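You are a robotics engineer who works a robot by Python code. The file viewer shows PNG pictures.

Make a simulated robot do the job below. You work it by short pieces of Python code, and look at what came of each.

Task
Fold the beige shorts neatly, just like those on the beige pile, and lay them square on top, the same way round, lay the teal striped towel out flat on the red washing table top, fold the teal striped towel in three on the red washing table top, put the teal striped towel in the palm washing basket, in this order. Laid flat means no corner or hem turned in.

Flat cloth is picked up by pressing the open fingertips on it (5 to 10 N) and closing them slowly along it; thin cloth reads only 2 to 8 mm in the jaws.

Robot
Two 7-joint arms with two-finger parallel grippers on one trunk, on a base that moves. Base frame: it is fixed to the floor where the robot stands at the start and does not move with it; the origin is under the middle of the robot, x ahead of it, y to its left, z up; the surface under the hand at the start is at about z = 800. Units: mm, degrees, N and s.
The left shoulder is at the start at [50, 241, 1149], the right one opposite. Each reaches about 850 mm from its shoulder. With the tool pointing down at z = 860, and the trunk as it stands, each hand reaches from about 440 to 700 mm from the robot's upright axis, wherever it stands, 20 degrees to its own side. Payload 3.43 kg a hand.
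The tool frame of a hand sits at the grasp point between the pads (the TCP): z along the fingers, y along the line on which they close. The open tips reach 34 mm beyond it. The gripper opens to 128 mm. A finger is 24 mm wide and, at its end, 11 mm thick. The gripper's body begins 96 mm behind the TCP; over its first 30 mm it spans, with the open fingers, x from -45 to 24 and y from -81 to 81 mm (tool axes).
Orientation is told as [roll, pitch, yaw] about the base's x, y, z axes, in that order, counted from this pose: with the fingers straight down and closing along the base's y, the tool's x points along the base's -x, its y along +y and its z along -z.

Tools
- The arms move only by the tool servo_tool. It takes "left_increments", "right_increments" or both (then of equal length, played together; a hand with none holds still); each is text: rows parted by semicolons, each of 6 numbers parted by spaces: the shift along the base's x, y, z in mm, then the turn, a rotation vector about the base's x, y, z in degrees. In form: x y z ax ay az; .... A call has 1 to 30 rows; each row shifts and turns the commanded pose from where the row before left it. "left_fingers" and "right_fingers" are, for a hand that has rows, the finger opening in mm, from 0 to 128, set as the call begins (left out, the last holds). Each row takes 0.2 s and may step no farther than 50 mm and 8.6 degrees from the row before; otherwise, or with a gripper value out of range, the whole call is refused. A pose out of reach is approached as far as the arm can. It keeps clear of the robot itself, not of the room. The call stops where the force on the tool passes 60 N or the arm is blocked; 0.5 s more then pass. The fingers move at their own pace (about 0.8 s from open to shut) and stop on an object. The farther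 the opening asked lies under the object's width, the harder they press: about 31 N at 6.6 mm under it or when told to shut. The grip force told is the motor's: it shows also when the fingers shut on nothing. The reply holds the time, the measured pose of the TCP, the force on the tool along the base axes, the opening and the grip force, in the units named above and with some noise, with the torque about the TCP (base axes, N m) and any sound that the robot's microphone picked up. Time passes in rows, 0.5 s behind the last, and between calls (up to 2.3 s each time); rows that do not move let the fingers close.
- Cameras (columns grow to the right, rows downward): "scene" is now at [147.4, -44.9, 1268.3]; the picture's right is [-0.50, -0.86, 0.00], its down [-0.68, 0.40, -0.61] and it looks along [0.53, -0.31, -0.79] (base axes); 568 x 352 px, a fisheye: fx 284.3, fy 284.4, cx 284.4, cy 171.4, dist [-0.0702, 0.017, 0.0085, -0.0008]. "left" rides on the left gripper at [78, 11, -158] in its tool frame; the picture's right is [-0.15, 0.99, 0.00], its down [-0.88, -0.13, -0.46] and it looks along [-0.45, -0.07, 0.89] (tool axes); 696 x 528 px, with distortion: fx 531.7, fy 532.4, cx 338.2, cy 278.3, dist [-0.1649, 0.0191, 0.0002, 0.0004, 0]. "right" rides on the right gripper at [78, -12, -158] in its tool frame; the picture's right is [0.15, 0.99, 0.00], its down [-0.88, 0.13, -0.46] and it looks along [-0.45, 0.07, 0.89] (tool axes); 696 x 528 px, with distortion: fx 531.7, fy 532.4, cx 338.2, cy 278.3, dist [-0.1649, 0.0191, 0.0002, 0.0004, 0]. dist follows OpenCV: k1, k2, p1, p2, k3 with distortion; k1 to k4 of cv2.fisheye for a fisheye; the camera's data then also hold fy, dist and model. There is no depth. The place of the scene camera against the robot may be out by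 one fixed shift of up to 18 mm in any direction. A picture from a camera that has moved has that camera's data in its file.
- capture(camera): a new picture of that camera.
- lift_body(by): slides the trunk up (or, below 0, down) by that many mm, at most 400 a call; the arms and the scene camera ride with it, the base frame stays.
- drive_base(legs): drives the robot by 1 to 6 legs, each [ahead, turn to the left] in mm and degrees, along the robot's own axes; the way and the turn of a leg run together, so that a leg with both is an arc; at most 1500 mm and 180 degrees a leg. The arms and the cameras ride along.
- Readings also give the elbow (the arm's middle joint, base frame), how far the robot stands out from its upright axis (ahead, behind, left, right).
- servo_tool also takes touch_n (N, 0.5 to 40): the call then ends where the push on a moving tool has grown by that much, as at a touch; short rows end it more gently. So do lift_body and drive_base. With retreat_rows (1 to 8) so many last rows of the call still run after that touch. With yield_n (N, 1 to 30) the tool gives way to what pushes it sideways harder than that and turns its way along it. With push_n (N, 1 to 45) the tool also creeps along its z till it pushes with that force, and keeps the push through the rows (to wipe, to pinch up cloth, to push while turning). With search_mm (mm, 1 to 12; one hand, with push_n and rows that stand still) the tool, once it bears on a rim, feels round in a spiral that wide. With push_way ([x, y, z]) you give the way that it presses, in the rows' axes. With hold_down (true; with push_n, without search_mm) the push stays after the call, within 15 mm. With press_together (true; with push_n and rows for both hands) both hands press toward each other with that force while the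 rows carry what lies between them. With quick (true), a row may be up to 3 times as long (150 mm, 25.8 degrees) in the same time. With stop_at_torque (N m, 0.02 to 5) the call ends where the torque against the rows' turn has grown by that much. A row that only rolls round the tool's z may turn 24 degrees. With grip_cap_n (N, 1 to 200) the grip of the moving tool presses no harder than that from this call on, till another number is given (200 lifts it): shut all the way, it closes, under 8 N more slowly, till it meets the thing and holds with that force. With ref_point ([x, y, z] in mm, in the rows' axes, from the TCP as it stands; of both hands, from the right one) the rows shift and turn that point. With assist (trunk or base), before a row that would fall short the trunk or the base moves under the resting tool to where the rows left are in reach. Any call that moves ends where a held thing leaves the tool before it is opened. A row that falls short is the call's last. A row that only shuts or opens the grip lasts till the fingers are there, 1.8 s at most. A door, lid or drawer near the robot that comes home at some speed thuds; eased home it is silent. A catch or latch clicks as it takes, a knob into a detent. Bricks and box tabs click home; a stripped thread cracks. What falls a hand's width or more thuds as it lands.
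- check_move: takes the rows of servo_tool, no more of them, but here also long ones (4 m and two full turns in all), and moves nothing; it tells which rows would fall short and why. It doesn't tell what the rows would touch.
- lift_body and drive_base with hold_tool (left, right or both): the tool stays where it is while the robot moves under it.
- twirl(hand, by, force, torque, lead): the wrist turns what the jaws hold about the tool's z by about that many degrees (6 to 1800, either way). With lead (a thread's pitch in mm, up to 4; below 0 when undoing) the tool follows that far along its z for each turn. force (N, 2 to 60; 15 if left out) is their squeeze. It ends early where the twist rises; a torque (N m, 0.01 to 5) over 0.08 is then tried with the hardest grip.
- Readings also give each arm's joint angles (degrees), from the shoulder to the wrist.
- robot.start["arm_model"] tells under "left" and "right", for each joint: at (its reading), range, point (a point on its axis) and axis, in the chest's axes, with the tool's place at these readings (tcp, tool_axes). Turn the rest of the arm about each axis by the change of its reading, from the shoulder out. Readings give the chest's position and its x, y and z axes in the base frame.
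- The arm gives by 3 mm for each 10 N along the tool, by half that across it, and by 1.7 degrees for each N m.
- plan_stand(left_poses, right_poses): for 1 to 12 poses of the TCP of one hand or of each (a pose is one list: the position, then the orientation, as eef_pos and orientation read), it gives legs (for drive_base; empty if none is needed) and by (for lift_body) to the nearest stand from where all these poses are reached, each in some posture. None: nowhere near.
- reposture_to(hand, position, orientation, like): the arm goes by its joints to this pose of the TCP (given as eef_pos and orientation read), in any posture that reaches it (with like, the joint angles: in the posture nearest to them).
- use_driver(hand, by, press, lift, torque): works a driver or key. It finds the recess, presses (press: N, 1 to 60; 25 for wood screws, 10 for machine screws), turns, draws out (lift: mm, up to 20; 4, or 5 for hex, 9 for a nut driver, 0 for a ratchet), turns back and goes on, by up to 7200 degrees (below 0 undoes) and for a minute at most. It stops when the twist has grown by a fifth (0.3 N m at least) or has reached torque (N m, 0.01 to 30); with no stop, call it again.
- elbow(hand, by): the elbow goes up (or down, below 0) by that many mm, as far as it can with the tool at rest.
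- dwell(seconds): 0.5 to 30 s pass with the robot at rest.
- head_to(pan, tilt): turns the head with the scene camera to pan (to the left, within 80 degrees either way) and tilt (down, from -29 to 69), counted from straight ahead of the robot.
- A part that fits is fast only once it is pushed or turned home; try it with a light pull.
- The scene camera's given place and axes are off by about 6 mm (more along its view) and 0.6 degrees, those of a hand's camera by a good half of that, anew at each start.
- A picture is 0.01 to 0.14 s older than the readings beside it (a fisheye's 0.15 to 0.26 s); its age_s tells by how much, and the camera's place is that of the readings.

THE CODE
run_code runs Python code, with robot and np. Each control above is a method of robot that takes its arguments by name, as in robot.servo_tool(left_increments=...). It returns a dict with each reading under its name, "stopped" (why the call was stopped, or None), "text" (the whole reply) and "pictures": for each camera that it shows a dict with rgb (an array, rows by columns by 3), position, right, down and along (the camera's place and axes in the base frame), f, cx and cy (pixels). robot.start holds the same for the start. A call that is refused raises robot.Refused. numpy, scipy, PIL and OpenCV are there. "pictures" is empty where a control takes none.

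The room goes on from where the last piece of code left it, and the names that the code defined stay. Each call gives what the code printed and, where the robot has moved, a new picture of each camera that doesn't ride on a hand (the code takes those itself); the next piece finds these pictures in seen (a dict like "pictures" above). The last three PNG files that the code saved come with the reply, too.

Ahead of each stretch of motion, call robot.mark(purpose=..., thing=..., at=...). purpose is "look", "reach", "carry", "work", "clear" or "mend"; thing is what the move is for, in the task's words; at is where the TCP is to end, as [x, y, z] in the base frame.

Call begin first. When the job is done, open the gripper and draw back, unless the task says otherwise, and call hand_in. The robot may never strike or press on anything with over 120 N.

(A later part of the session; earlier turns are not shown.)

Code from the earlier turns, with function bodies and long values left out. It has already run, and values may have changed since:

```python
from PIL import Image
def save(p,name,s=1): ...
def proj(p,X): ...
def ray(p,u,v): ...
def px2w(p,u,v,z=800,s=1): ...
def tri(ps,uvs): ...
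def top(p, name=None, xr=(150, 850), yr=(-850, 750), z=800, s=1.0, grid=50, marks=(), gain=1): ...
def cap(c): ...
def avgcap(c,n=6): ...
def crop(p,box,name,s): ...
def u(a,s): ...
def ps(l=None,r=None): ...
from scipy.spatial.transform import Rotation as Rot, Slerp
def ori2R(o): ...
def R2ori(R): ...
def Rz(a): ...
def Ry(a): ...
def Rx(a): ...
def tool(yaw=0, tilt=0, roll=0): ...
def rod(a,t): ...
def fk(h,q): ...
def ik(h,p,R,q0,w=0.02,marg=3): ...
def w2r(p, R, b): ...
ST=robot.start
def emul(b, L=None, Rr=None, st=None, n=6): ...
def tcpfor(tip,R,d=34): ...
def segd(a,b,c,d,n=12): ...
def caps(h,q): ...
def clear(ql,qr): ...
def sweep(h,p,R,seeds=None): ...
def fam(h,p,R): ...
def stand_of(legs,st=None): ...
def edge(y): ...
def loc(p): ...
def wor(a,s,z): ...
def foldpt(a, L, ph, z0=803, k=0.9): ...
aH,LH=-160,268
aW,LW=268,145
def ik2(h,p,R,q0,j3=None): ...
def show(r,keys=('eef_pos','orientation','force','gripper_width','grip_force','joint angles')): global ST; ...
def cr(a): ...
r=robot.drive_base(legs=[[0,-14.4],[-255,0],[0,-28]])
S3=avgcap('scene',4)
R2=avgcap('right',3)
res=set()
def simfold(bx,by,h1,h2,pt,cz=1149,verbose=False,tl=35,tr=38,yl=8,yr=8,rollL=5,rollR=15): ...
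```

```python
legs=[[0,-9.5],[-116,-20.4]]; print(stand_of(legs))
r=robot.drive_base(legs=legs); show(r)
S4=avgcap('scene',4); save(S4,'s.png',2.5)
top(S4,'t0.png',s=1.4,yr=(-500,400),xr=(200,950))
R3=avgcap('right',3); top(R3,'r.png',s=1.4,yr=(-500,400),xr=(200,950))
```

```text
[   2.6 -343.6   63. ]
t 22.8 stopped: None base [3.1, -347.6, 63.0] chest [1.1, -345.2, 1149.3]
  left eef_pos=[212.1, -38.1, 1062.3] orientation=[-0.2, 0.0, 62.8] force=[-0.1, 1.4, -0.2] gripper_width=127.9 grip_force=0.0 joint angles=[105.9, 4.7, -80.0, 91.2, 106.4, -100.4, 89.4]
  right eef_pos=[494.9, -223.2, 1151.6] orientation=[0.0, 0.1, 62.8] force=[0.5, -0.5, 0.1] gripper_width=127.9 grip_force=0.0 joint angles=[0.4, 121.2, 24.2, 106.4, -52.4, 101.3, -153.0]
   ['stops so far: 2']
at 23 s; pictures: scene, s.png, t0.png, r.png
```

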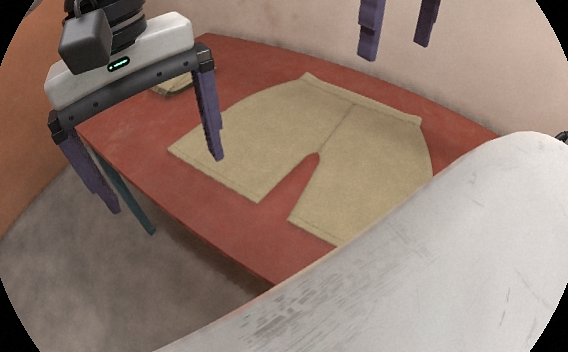

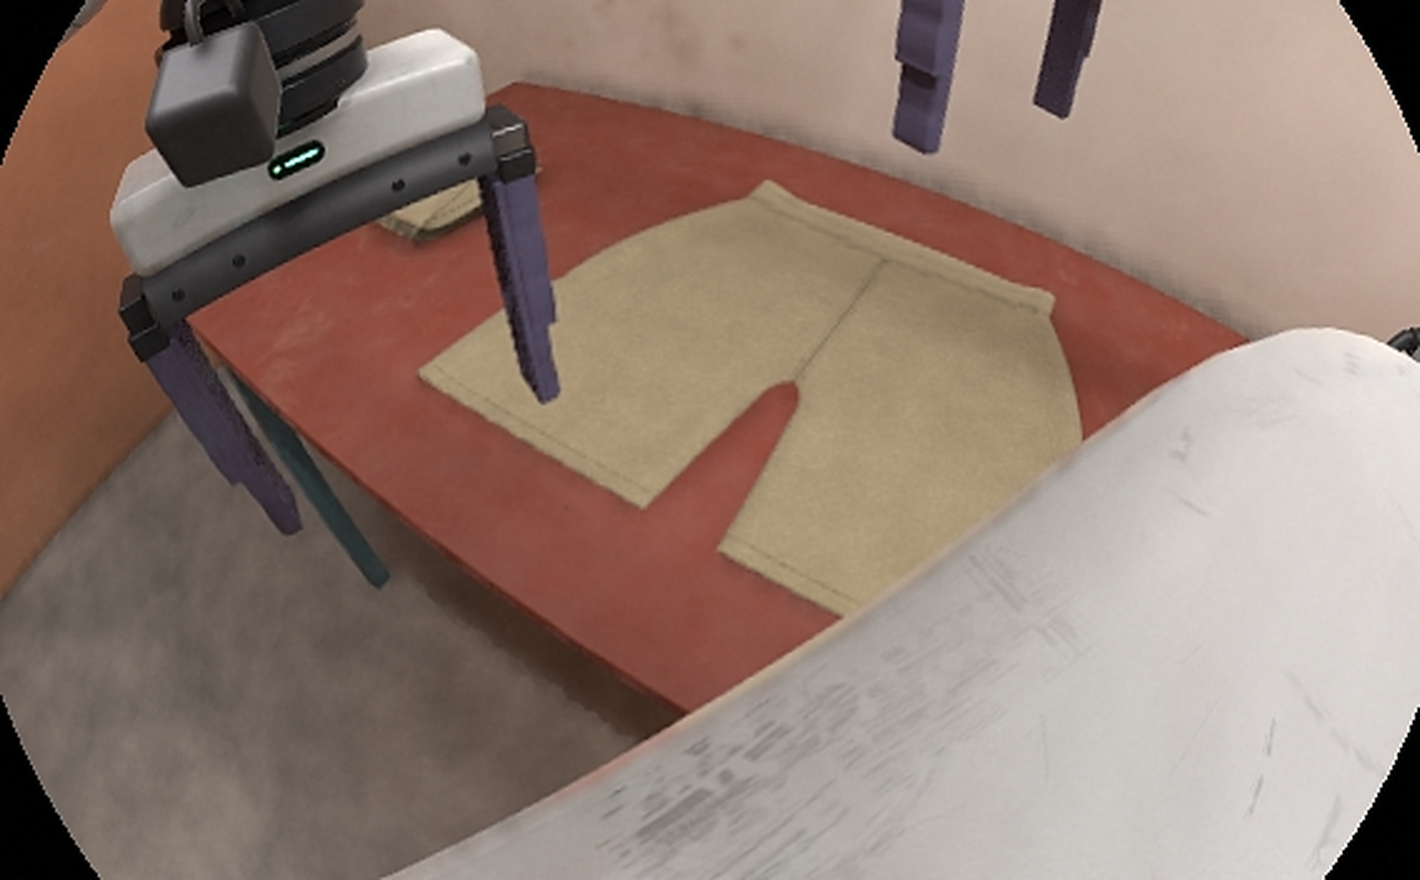

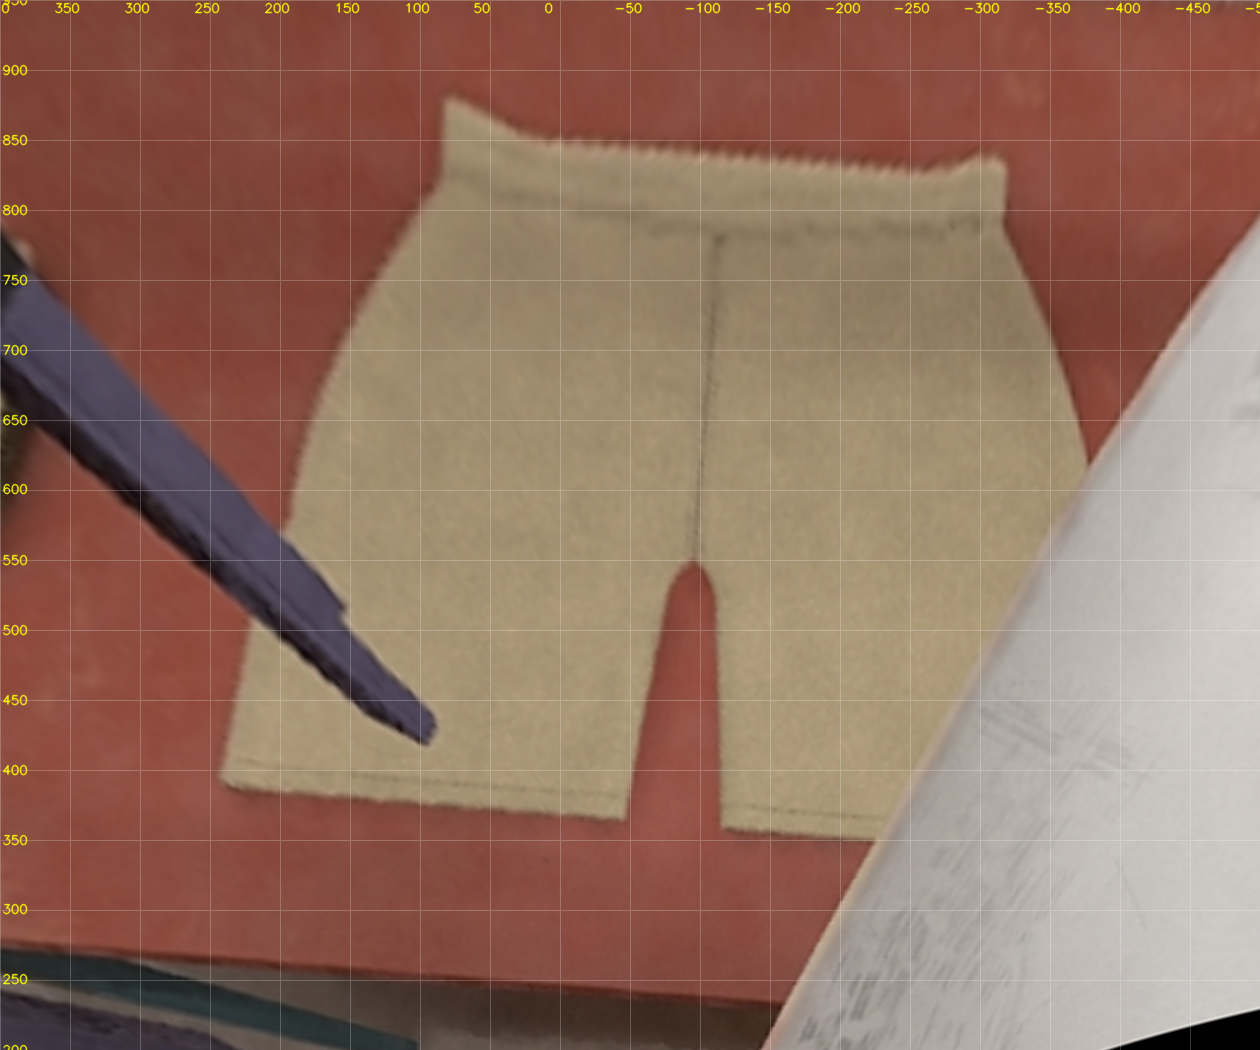

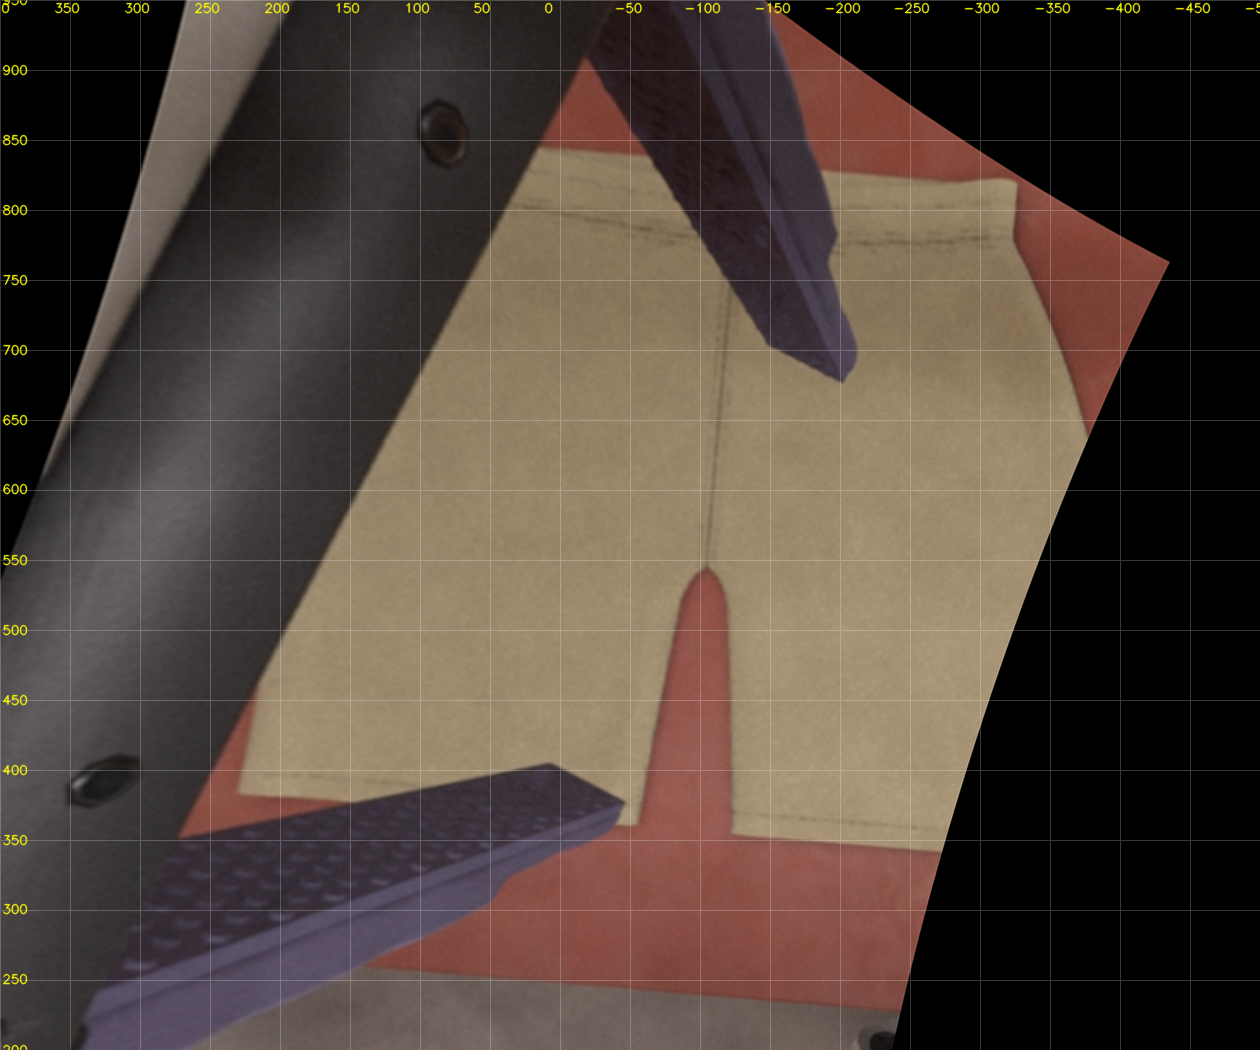

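```python
def pose(h,st=None):
    st=st or ST; return np.array(st[h+'_eef_pos'],float),ori2R(st[h+'_orientation'])
def fmt(rows): return '; '.join(' '.join('%.2f'%x for x in r) for r in rows)
def dense(start,wps,m=40,smooth=True):
    # polyline through waypoints with rounded corners, param 0..len(wps)
    Ps=np.array([start[0]]+[w[0] for w in wps],float); Rs=Rot.from_matrix([start[1]]+[w[1] for w in wps])
    t=np.arange(len(Ps)); tt=np.linspace(0,len(Ps)-1,m*(len(Ps)-1)+1)
    if smooth and len(Ps)>2:
        from scipy.interpolate import PchipInterpolator
        Pd=PchipInterpolator(t,Ps)(tt)
    else: Pd=np.stack([np.interp(tt,t,Ps[:,i]) for i in range(3)],1)
    return Pd,Slerp(t,Rs)(tt)
def plan(L=None,R=None,v=35,w=7,n=None,smooth=True,ease=True,st=None):
    D={h:dense(pose(h,st),W,smooth=smooth) for h,W in (('left',L),('right',R)) if W}
    cost=np.max([np.maximum(np.linalg.norm(np.diff(P_,axis=0),axis=1)/v,np.degrees((R_[1:]*R_[:-1].inv()).magnitude())/w) for P_,R_ in D.values()],0)+1e-6
    cum=np.r_[0,np.cumsum(cost)]
    k=n or max(1,int(np.ceil(cum[-1]+(1 if ease and cum[-1]>2 else 0))))
    wt=np.ones(k)
    if ease and k>3: wt[0]=wt[-1]=.5
    s=np.r_[0,np.cumsum(wt)]/wt.sum()*cum[-1]; idx=np.interp(s,cum,np.arange(len(cum)))
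    out={}
    for h,(P_,R_) in D.items():
        Pk=np.stack([np.interp(idx,np.arange(len(P_)),P_[:,i]) for i in range(3)],1); Rk=Slerp(np.arange(len(P_)),R_)(np.clip(idx,0,len(P_)-1))
        out[h]=np.c_[np.diff(Pk,axis=0),(Rk[1:]*Rk[:-1].inv()).as_rotvec(degrees=True)]
    return out
def chk(pl):
    n=len(next(iter(pl.values())))
    if n>30:
        pl={h:np.array([np.r_[r[i:i+2,:3].sum(0),(Rot.from_rotvec(r[min(i+1,n-1),3:] if i+1<n else np.zeros(3),degrees=True)*Rot.from_rotvec(r[i,3:],degrees=True)).as_rotvec(degrees=True)] for i in range(0,n,2)]) for h,r in pl.items()}
    t=robot.check_move(**{h+'_increments':fmt(r) for h,r in pl.items()})['text']; print('check:',n,'rows:',t); return 'fall short' not in t
def run(pl,lf=None,rf=None,quiet=False,**kw):
    n=len(next(iter(pl.values())))
    for i in range(0,n,30):
        a={h+'_increments':fmt(r[i:i+30]) for h,r in pl.items()}
        if lf is not None and i==0: a['left_fingers']=lf
        if rf is not None and i==0: a['right_fingers']=rf
        r=robot.servo_tool(**a,**kw)
        global ST; ST=r
        if r['stopped']: break
    if not quiet or r['stopped']: show(r)
    return r
def con(c,R,xo=12): # TCP for a fingertip contact at c (lower corner of the tip)
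    sx=-np.sign(R[2,0]) if abs(R[2,0])>0.03 else 0
    return np.array(c,float)-34*R[:,2]-xo*sx*R[:,0]
def tip(h,xo=12):
    p,R=pose(h); sx=-np.sign(R[2,0]) if abs(R[2,0])>0.03 else 0
    return (p+34*R[:,2]+xo*sx*R[:,0]).round(1)
RL=tool(3,35); RR=tool(5,38)
pL=con((412,186,865),RL); pR=con((822,24,875),RR)
print(pL,pR)
b=(*ST['chest position'][:2],ST['robot x, y, heading'][2],ST['chest position'][2])
for z in (0,-72):
    print(ik2('left',*w2r(pL+[0,0,z+10*(z<0)],RL,b),ST['left_joint angles']), ik2('right',*w2r(pR+[0,0,z],RR,b),[76,40,-88,45,-128,59,-110]))
pl=plan(L=[(pL,RL)]); chk(pl)
```

```text
[402.34148053 185.49381844 899.73408674] [810.5673099   22.99976922 909.18030333]
(array([ 82.19570667,  -5.94253841, -84.61076247,  36.89074453,
        92.5180388 , -54.34261556, -21.46639893]), np.float64(0.04425831910038982)) (array([  83.69291486,   31.98739883,  -86.52014474,   27.72676466,
       -125.88578689,   64.68696574, -117.32751585]), np.float64(0.012555401401636425))
(array([ 76.37921528,  -9.2917174 , -85.50842973,  29.21387022,
        93.32106804, -49.46266793, -27.92905252]), np.float64(0.0656527202538537)) (array([  77.06929441,   21.99648384,  -84.56292884,    8.04902615,
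       -124.23267336,   53.27462748, -122.55091013]), np.float64(1.0596286822249636))
check: 11 rows: every row is in reach
at 23 s; pictures: scene
```

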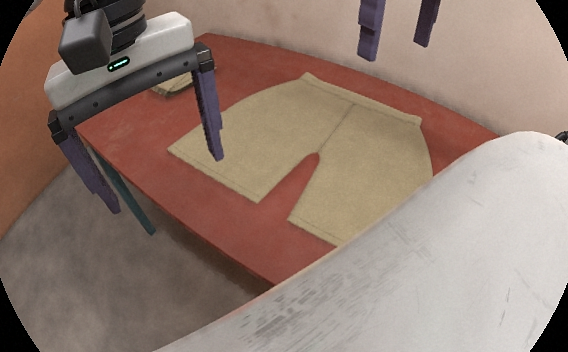

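```python
RL=tool(5,37); RR=tool(13,42)
pL=con((412,186,860),RL); pR=con((820,24,870),RR)
qr,e=ik2('right',*w2r(pR,RR,b),[76,40,-88,45,-128,59,-110]); print(qr.round(),e, ik2('right',*w2r(pR-[0,0,69],RR,b),qr), ik2('left',*w2r(pL-[0,0,59],RL,b),ST['left_joint angles']))
robot.mark(purpose='reach',thing='beige shorts',at=pR.round().tolist())
r=robot.reposture_to(hand='right',position=pR.round(1).tolist(),orientation=R2ori(RR).round(1).tolist(),like=qr.round().tolist()); show(r)
robot.mark(purpose='reach',thing='beige shorts',at=pL.round().tolist())
pl=plan(L=[(pL,RL)],R=[(pR,RR)],v=42,w=8)
if chk(pl): run(pl,lf=54,rf=54)
L4=avgcap('left',2); R4=avgcap('right',2); save(L4,'l.png',1.3); save(R4,'r.png',1.3)
a=top(L4,'t0.png',s=3,yr=(80,290),xr=(330,540),z=802,marks=[(412,186)]); top(R4,'t1.png',s=3,yr=(-80,130),xr=(710,920),z=802,marks=[(820,24)])
Image.fromarray(np.hstack([np.array(Image.open('t0.png')),np.array(Image.open('t1.png'))])).save('t2.png')
save(L4,'l.png',1.3); save(R4,'r.png',1.3)
```

```text
[  82.   42.  -88.   46. -130.   62. -113.] 0.0006317452727050361 (array([  75.17320603,   37.58381259,  -89.01776402,   38.33713164,
       -131.02216904,   53.65386808, -111.19797758]), np.float64(0.003295354846739725)) (array([ 75.6282581 ,  -5.88457007, -86.87752335,  35.90264538,
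        90.89724798, -45.91638888, -21.78222164]), np.float64(0.04813158573009703))
t 26.6 stopped: None base [3.0, -347.8, 63.0] chest [1.0, -345.6, 1149.0]
  left eef_pos=[212.1, -38.5, 1062.4] orientation=[-0.1, 0.0, 62.8] force=[-1.2, 1.1, 0.5] gripper_width=127.9 grip_force=0.0 joint angles=[106.0, 4.7, -80.0, 91.2, 106.4, -100.4, 89.4]
  right eef_pos=[807.0, 20.6, 903.9] orientation=[-0.1, -41.9, 13.0] force=[-2.8, -0.8, 0.6] gripper_width=127.9 grip_force=0.0 joint angles=[82.0, 41.3, -88.3, 45.4, -129.8, 61.5, -113.9]
   ['stops so far: 2']
check: 10 rows: every row is in reach
t 29.1 stopped: None base [3.0, -347.8, 63.0] chest [0.8, -345.5, 1149.7]
  left eef_pos=[400.8, 185.3, 894.0] orientation=[-0.1, -37.1, 4.7] force=[-2.1, 1.4, -1.8] gripper_width=54.1 grip_force=0.0 joint angles=[79.0, -3.1, -80.3, 42.3, 85.3, -52.9, -17.1]
  right eef_pos=[805.7, 20.5, 902.7] orientation=[0.0, -42.0, 13.0] force=[-1.7, -0.7, 1.3] gripper_width=53.8 grip_force=0.0 joint angles=[81.8, 41.4, -88.3, 45.9, -130.0, 61.5, -113.4]
   ["left joints allow a turn about the tool's z of: [150.0, -190.0]", "right joints allow a turn about the tool's z of: [300.0, -60.0]", 'stops so far: 2']
at 29 s; pictures: scene, t2.png, l.png, r.png
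```

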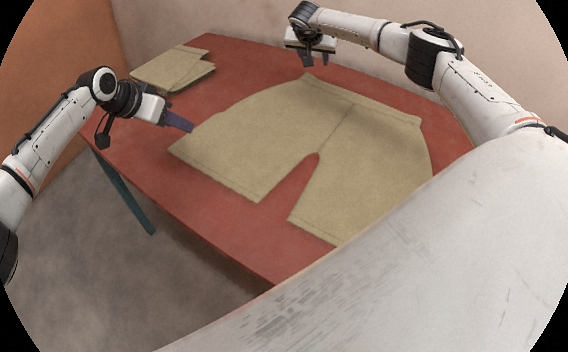

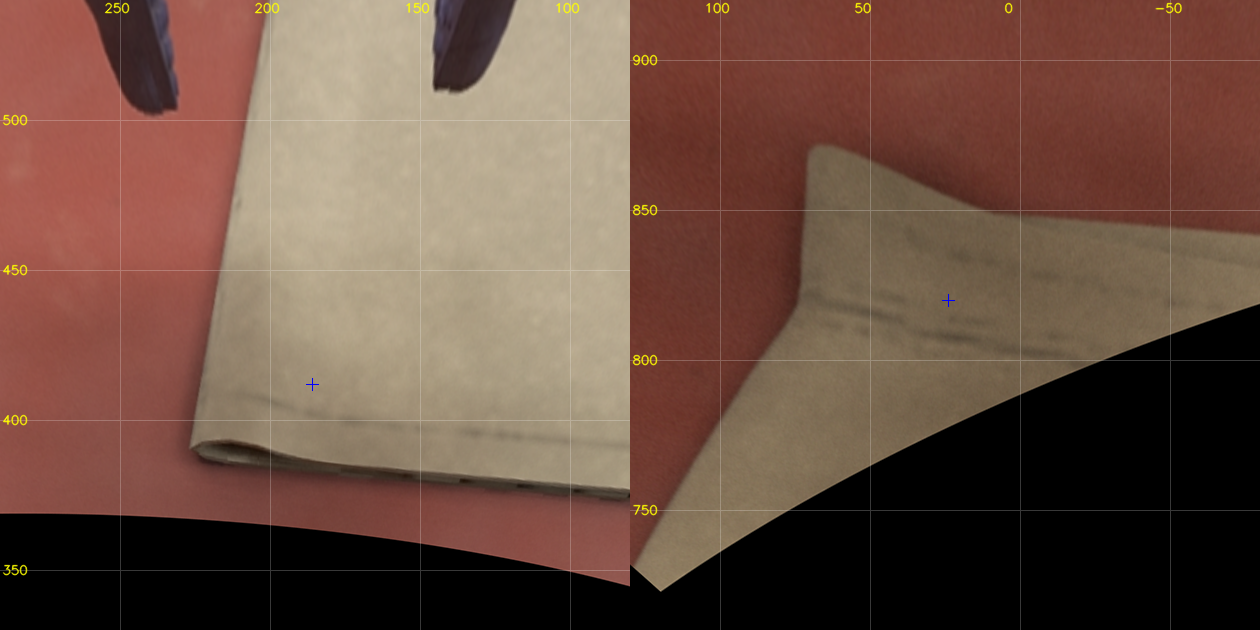

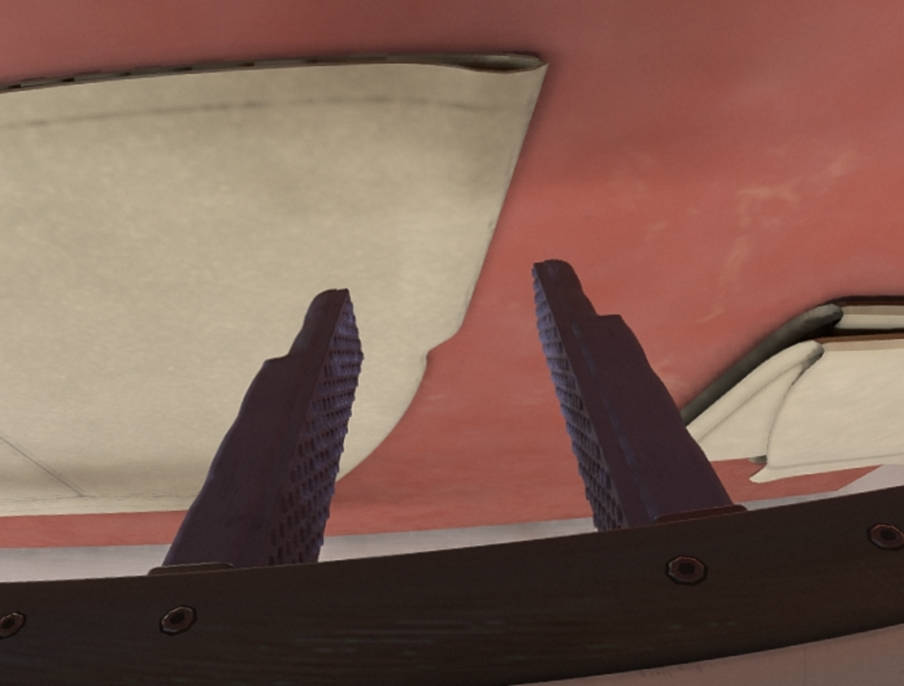

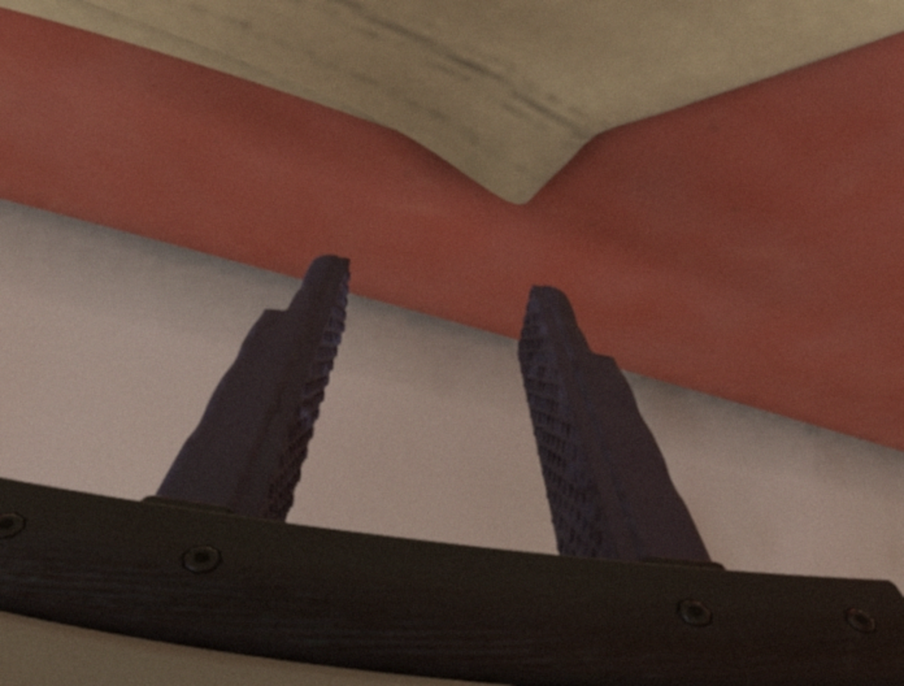

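```python
RL=tool(0,37,2); RR=tool(11,42,2)
cL=np.array([412,198,808.]); cR=np.array([827,46,811.])
robot.mark(purpose='reach',thing='beige shorts',at=con(cL,RL).round().tolist())
pl=plan(L=[(con(cL,RL),RL)],R=[(con(cR,RR),RR)],v=18)
if chk(pl):
    run(pl)
    Z=lambda n: np.zeros((n,6))
    run({'left':Z(5),'right':Z(5)},push_n=6,push_way=[0,0,-1])
print(tip('left'),tip('right'))
def both(name='h.png',s=1.0):
    a=cap('left'); b_=cap('right'); im=np.hstack([a['rgb'],b_['rgb']])[::1]
    Image.fromarray(im).resize((int(im.shape[1]*s),int(im.shape[0]*s))).save(name); return a,b_
both()
```

```text
check: 5 rows: every row is in reach
t 30.7 stopped: None base [3.0, -347.8, 63.0] chest [1.0, -345.7, 1149.7]
  left eef_pos=[401.4, 196.5, 842.3] orientation=[1.6, -36.9, 0.3] force=[-1.4, 2.3, 1.3] gripper_width=54.1 grip_force=0.0 joint angles=[74.4, -8.7, -77.2, 28.3, 87.5, -50.3, -33.0]
  right eef_pos=[813.5, 41.8, 843.9] orientation=[1.9, -42.3, 11.2] force=[-2.3, -1.1, 0.1] gripper_width=53.8 grip_force=0.1 joint angles=[76.3, 29.4, -87.4, 23.5, -127.7, 50.0, -117.9]
   ["left joints allow a turn about the tool's z of: [140.0, -200.0]", "right joints allow a turn about the tool's z of: [300.0, -50.0]", 'stops so far: 2']
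t 32.2 stopped: None base [3.0, -347.8, 63.0] chest [0.4, -346.0, 1149.8]
  left eef_pos=[401.3, 195.9, 837.5] orientation=[1.7, -36.9, 0.4] force=[-0.7, 1.4, 0.5] gripper_width=54.1 grip_force=0.0 joint angles=[73.9, -9.1, -77.0, 27.4, 87.4, -49.8, -33.6]
  right eef_pos=[813.5, 42.2, 836.3] orientation=[1.7, -42.5, 11.3] force=[-1.8, -0.6, 5.8] gripper_width=53.8 grip_force=0.2 joint angles=[75.5, 27.4, -87.2, 19.8, -127.2, 48.3, -119.0]
   ["left joints allow a turn about the tool's z of: [140.0, -200.0]", "right joints allow a turn about the tool's z of: [300.0, -50.0]", 'stops so far: 2']
[412.1 197.  803.1] [827.1  46.  803.1]
at 32 s; pictures: scene, h.png
```

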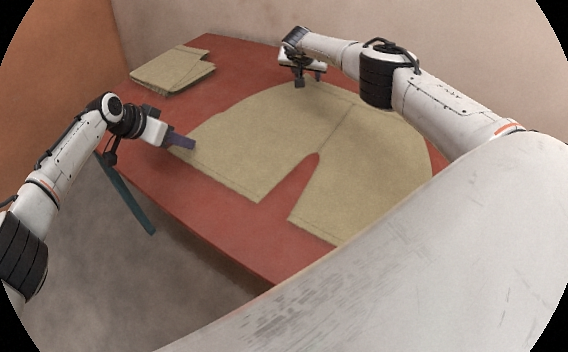

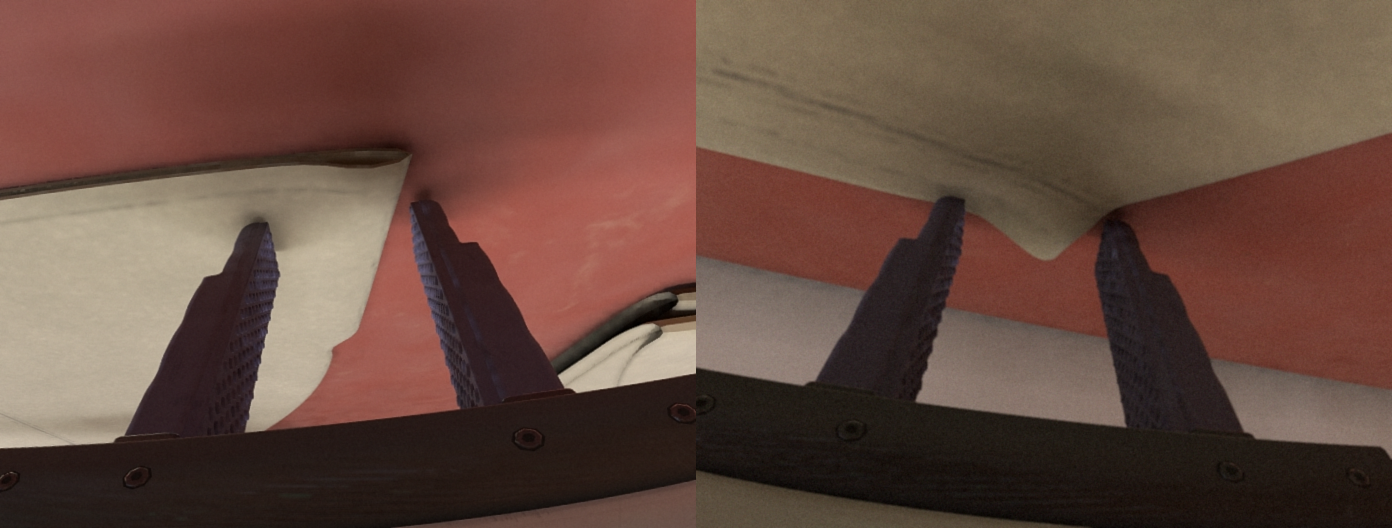

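```python
robot.mark(purpose='reach',thing='beige shorts',at=[401,196,834])
def rows_to(h,p,R,n,extra=0):
    p0,R0_=pose(h); d=np.r_[np.array(p)-p0,Rot.from_matrix(R@R0_.T).as_rotvec(degrees=True)]/n
    return np.vstack([np.tile(d,(n,1)),np.zeros((extra,6))])
pl={'left':rows_to('left',pose('left')[0]+[0,1,0],tool(0,37,-1.5),2,5),'right':rows_to('right',pose('right')[0]+[0,2,0],tool(11,42,-1.5),2,5)}
run(pl,push_n=7,push_way=[0,0,-1]); print(tip('left'),tip('right')); both()
```

```text
t 33.1 stopped: None base [3.0, -347.8, 63.0] chest [0.3, -346.0, 1149.8]
  left eef_pos=[401.3, 196.5, 836.3] orientation=[0.4, -37.3, 0.3] force=[0.3, 2.7, 4.1] gripper_width=53.8 grip_force=0.0 joint angles=[73.9, -10.7, -75.1, 23.2, 89.4, -50.7, -38.2]
  right eef_pos=[813.1, 42.4, 836.0] orientation=[0.5, -42.0, 11.2] force=[-1.9, 0.0, 5.1] gripper_width=53.8 grip_force=0.1 joint angles=[75.9, 21.8, -85.8, 9.0, -125.0, 46.8, -124.7]
   ['right hand out of reach, approached as far as the arm can: row 1 (row 1: the arm is stretched; short by 0.0 mm and 0.0 degrees)', "left joints allow a turn about the tool's z of: [130.0, -210.0]", "right joints allow a turn about the tool's z of: [0.0, 0.0]", 'stops so far: 2']
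[412.4 196.8 802. ] [826.6  45.4 802.7]
at 33 s; pictures: scene, h.png
```

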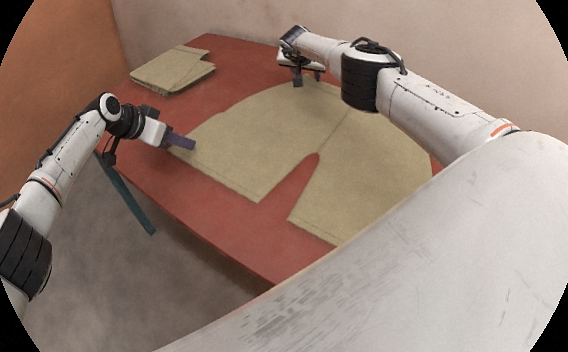

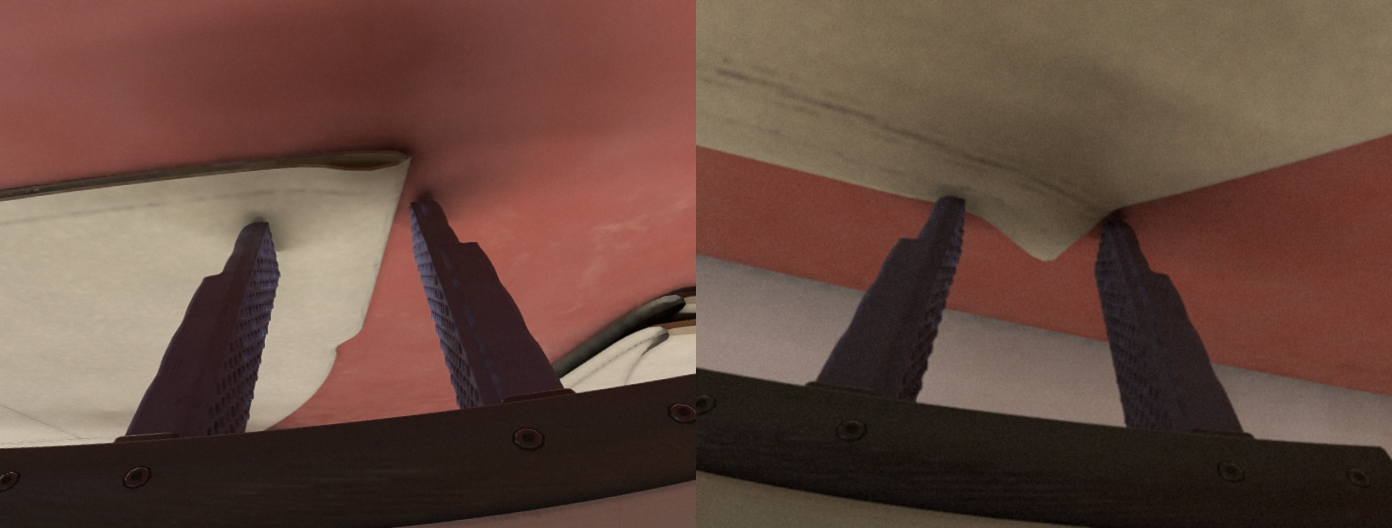

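```python
robot.mark(purpose='work',thing='beige shorts',at=[401,172,835])
def pinch_step(hands,w,shift,push=7,n=3,turn=None,quiet=False):
    pl={}
    for h in hands:
        p,R=pose(h); y=R[:,1].copy(); y[2]=0; y/=np.linalg.norm(y)
        s=shift[h] if isinstance(shift,dict) else shift
        rows=np.zeros((n,6)); rows[0,:3]=s*y
        if turn is not None: rows[0,3:]=turn
        pl[h]=rows
    return run(pl,lf=w if 'left' in hands else None,rf=w if 'right' in hands else None,push_n=push,push_way=[0,0,-1],quiet=quiet)
pinch_step(['left','right'],38,-8,turn=[-0.8,0,0]); a1=both('h1.png')
pinch_step(['left','right'],22,-8); a2=both('h2.png')
```

```text
t 34.2 stopped: None base [3.0, -347.8, 63.0] chest [-0.0, -346.1, 1149.7]
  left eef_pos=[401.4, 188.0, 835.9] orientation=[-0.8, -37.3, 1.1] force=[-2.2, 4.1, 7.1] gripper_width=37.7 grip_force=0.1 joint angles=[73.3, -9.3, -75.6, 27.0, 88.6, -50.9, -35.2]
  right eef_pos=[814.2, 35.5, 835.6] orientation=[-0.6, -41.8, 11.7] force=[-2.7, 1.0, 5.0] gripper_width=38.0 grip_force=0.0 joint angles=[75.7, 25.3, -87.1, 15.6, -126.4, 49.3, -121.4]
   ["left joints allow a turn about the tool's z of: [130.0, -200.0]", "right joints allow a turn about the tool's z of: [300.0, -50.0]", 'stops so far: 2']
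t 35.5 stopped: None base [3.0, -347.8, 63.0] chest [-0.1, -346.3, 1149.7]
  left eef_pos=[401.5, 179.7, 836.0] orientation=[-0.8, -37.4, 0.8] force=[0.6, 1.8, 4.9] gripper_width=22.1 grip_force=0.2 joint angles=[72.8, -7.5, -76.6, 31.8, 87.2, -50.5, -31.8]
  right eef_pos=[815.8, 27.7, 835.5] orientation=[-0.6, -42.0, 11.7] force=[-2.5, 1.4, 7.7] gripper_width=21.6 grip_force=0.0 joint angles=[75.5, 29.8, -88.2, 23.4, -128.0, 50.9, -117.4]
   ["left joints allow a turn about the tool's z of: [140.0, -200.0]", "right joints allow a turn about the tool's z of: [290.0, -50.0]", 'stops so far: 2']
at 36 s; pictures: scene, h1.png, h2.png
```

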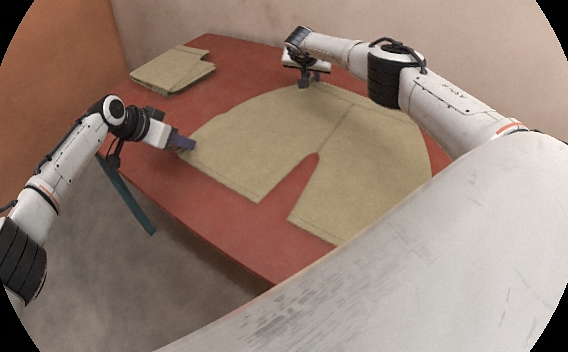

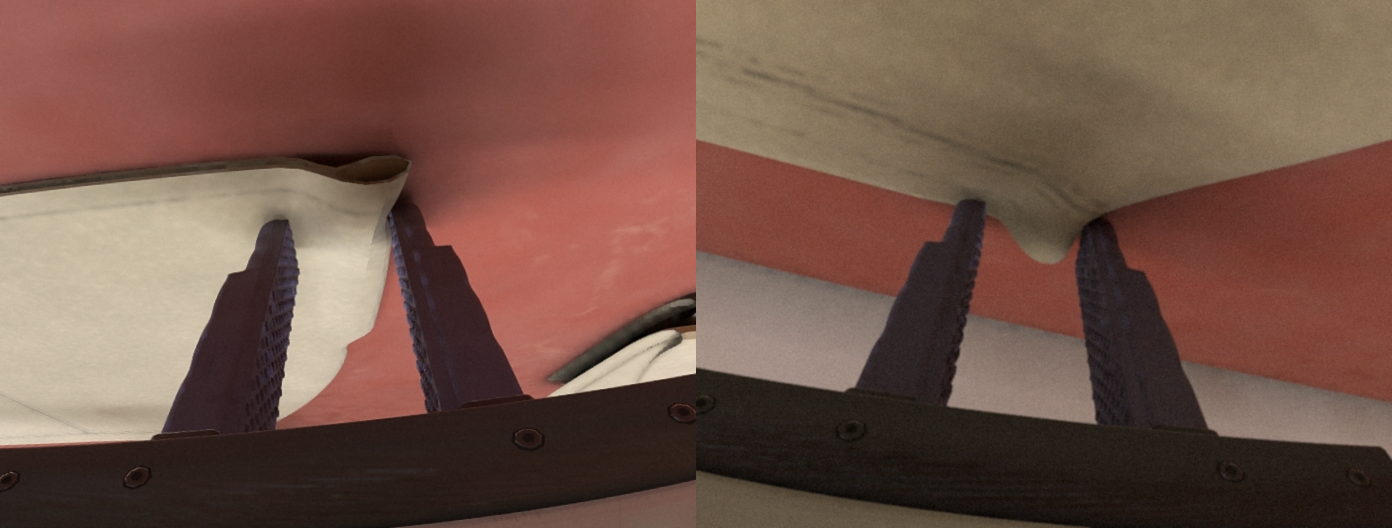

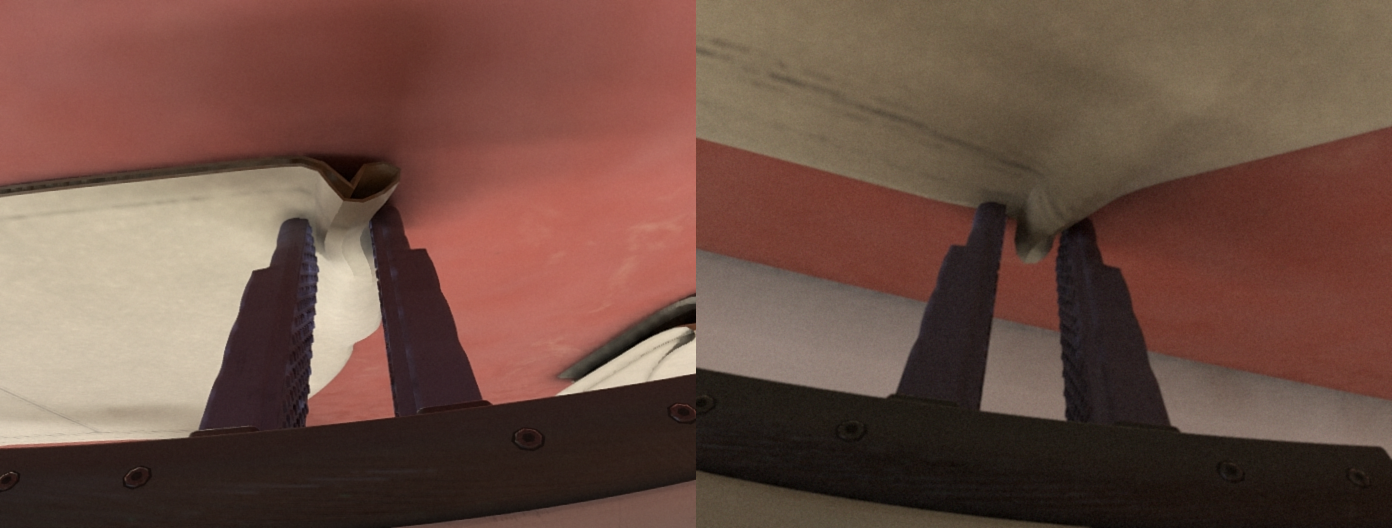

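```python
pinch_step(['left','right'],0,-7,n=4); a2=both('h2.png'); print(tip('left'),tip('right'),loc(tip('left')),loc(tip('right')))
S5=avgcap('scene',3); top(S5,'t0.png',s=1.4,yr=(-500,400),xr=(200,950))
```

```text
t 36.9 stopped: None base [3.0, -347.8, 63.0] chest [-0.3, -346.3, 1149.7]
  left eef_pos=[401.8, 173.3, 836.2] orientation=[-0.3, -37.6, 0.4] force=[-1.7, 2.8, 6.4] gripper_width=11.2 grip_force=28.5 joint angles=[72.4, -6.1, -77.4, 35.6, 85.7, -49.9, -28.9]
  right eef_pos=[816.3, 21.3, 835.7] orientation=[-0.4, -42.0, 11.7] force=[-3.3, 0.1, 7.7] gripper_width=5.5 grip_force=22.0 joint angles=[75.4, 32.7, -88.7, 28.4, -128.8, 51.8, -115.2]
   ["left joints allow a turn about the tool's z of: [140.0, -200.0]", "right joints allow a turn about the tool's z of: [290.0, -60.0]", 'stops so far: 2']
[413.  173.2 801.9] [829.9  23.9 802.4] [-155.28056711  265.90822755] [272.84853349 152.76419008]
at 37 s; pictures: scene, h2.png, t0.png
```

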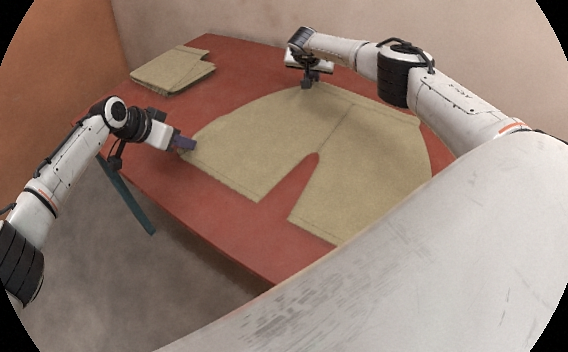

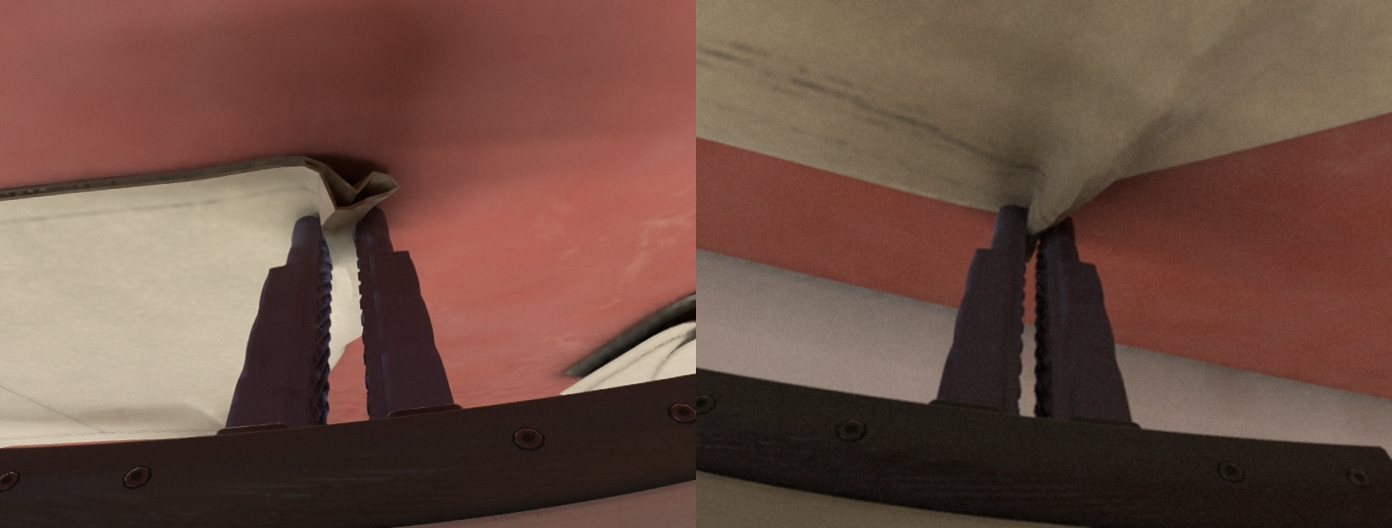

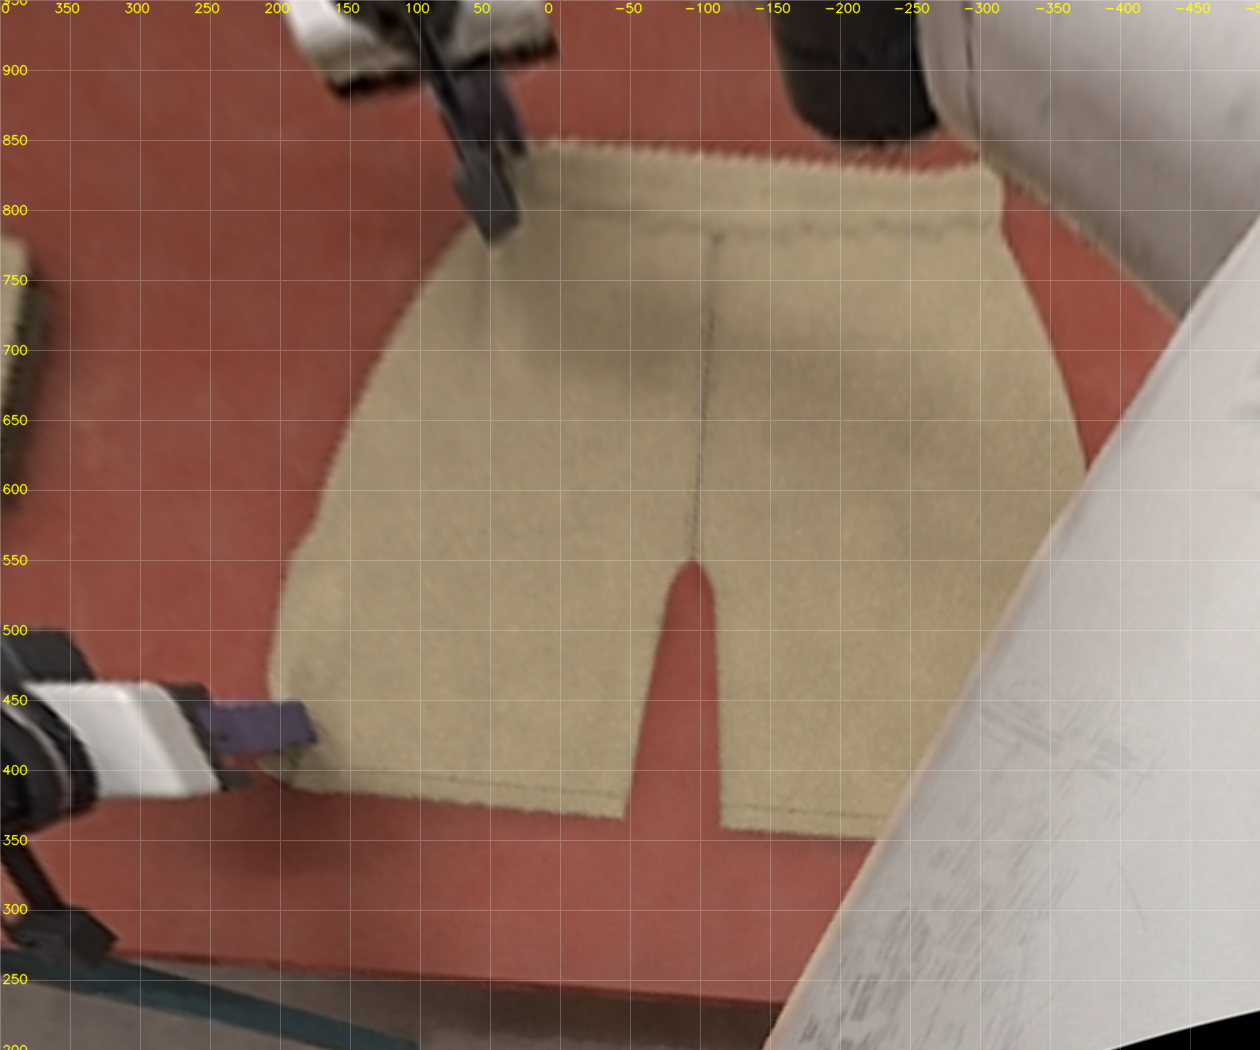

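```python
aH,LH=-155,264; aW,LW=273,151
def foldpt(a,L,ph,z0=803,k=0.88,top_=0.97):
    s=np.sin(np.radians(ph)); r=L*((1-(1-top_)*s)-(top_-k)*np.sin(np.radians(2*ph))**2)
    return wor(a,r*np.cos(np.radians(ph)),z0+r*s)
def RLf(ph): return tool(np.interp(ph,[0,100,180],[0,0,-3]),np.interp(ph,[0,100,180],[37,25,8]),np.interp(ph,[0,100,180],[0,-12,3]))
def RRf(ph): return tool(np.interp(ph,[0,100,180],[11.5,2,-8]),np.interp(ph,[0,100,180],[42,42,38]),np.interp(ph,[0,100,180],[0,14,22]))
def foldwp(phs):
    return [(con(foldpt(aH,LH,p),RLf(p)),RLf(p)) for p in phs],[(con(foldpt(aW,LW,p),RRf(p)),RRf(p)) for p in phs]
WL,WR=foldwp([10,25,40,55,70,85,100])
pl=plan(L=WL,R=WR,v=26); ok=chk(pl)
for hd in (63,45,30,22,18):
    b=(0,-346,hd,1149.7); print(hd,[ik2(h,*w2r(*W[-1],b),ST[h+'_joint angles'])[0].round() for h,W in(('left',WL),('right',WR))])
b=(0,-346,22,1149.7); W2=foldwp([120,140,160,177])
for i in range(4):
    ql,el=ik2('left',*w2r(*W2[0][i],b),[110,0,-95,95,100,-75,70]); qr,er=ik2('right',*w2r(*W2[1][i],b),ST['right_joint angles']); print(ql.round(),round(el),qr.round(),round(er),round(clear(ql,qr)))
if ok:
    robot.mark(purpose='work',thing='beige shorts',at=WL[-1][0].round().tolist())
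    run(pl); both()
    S5=avgcap('scene',2); save(S5,'s.png',2.5)
```

```text
check: 18 rows: every row is in reach
63 [array([101., -13., -73.,  73.,  97., -79.,  23.]), array([  82.,   84.,  -82.,   92., -126.,   63., -108.])]
45 [array([100.,   9., -74.,  93.,  94., -80.,  38.]), array([  86.,   51.,  -83.,   73., -127.,   63., -113.])]
30 [array([ 99.,  28., -73., 107.,  93., -83.,  50.]), array([  87.,   21.,  -84.,   47., -123.,   57., -124.])]
22 [array([ 98.,  38., -71., 115.,  93., -85.,  55.]), array([  88.,   -2.,  -79.,   18., -118.,   50., -140.])]
18 [array([ 98.,  43., -70., 118.,  93., -87.,  57.]), array([  89.,  -11.,  -77.,    8., -116.,   47., -146.])]
[113.  24. -92. 114.  97. -73.  67.] 0 [  85.   13.  -83.   41. -120.   52. -128.] 0 158
[111.   9. -97. 108.  94. -72.  76.] 0 [  82.   21.  -84.   50. -122.   50. -124.] 0 126
[ 106.   -6. -102.   98.   92.  -71.   80.] 0 [  78.   26.  -84.   55. -123.   47. -120.] 0 98
[  99.  -16. -109.   88.   90.  -70.   79.] 0 [  74.   28.  -85.   54. -124.   42. -119.] 0 95
t 41.0 stopped: None base [3.0, -347.8, 63.0] chest [1.1, -345.5, 1149.3]
  left eef_pos=[383.4, -128.9, 1082.2] orientation=[-12.3, -24.3, 0.2] force=[0.9, 0.6, -0.7] gripper_width=9.9 grip_force=24.1 joint angles=[98.7, -13.3, -72.1, 73.6, 94.7, -80.5, 23.6]
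  right eef_pos=[803.0, -162.9, 973.7] orientation=[13.7, -41.7, 2.0] force=[-2.9, 0.2, -0.9] gripper_width=4.9 grip_force=20.1 joint angles=[83.7, 83.4, -83.9, 91.5, -126.4, 63.0, -107.4]
   ["left joints allow a turn about the tool's z of: [190.0, -150.0]", "right joints allow a turn about the tool's z of: [280.0, -60.0]", 'stops so far: 2']
at 43 s; pictures: scene, h.png, s.png
```

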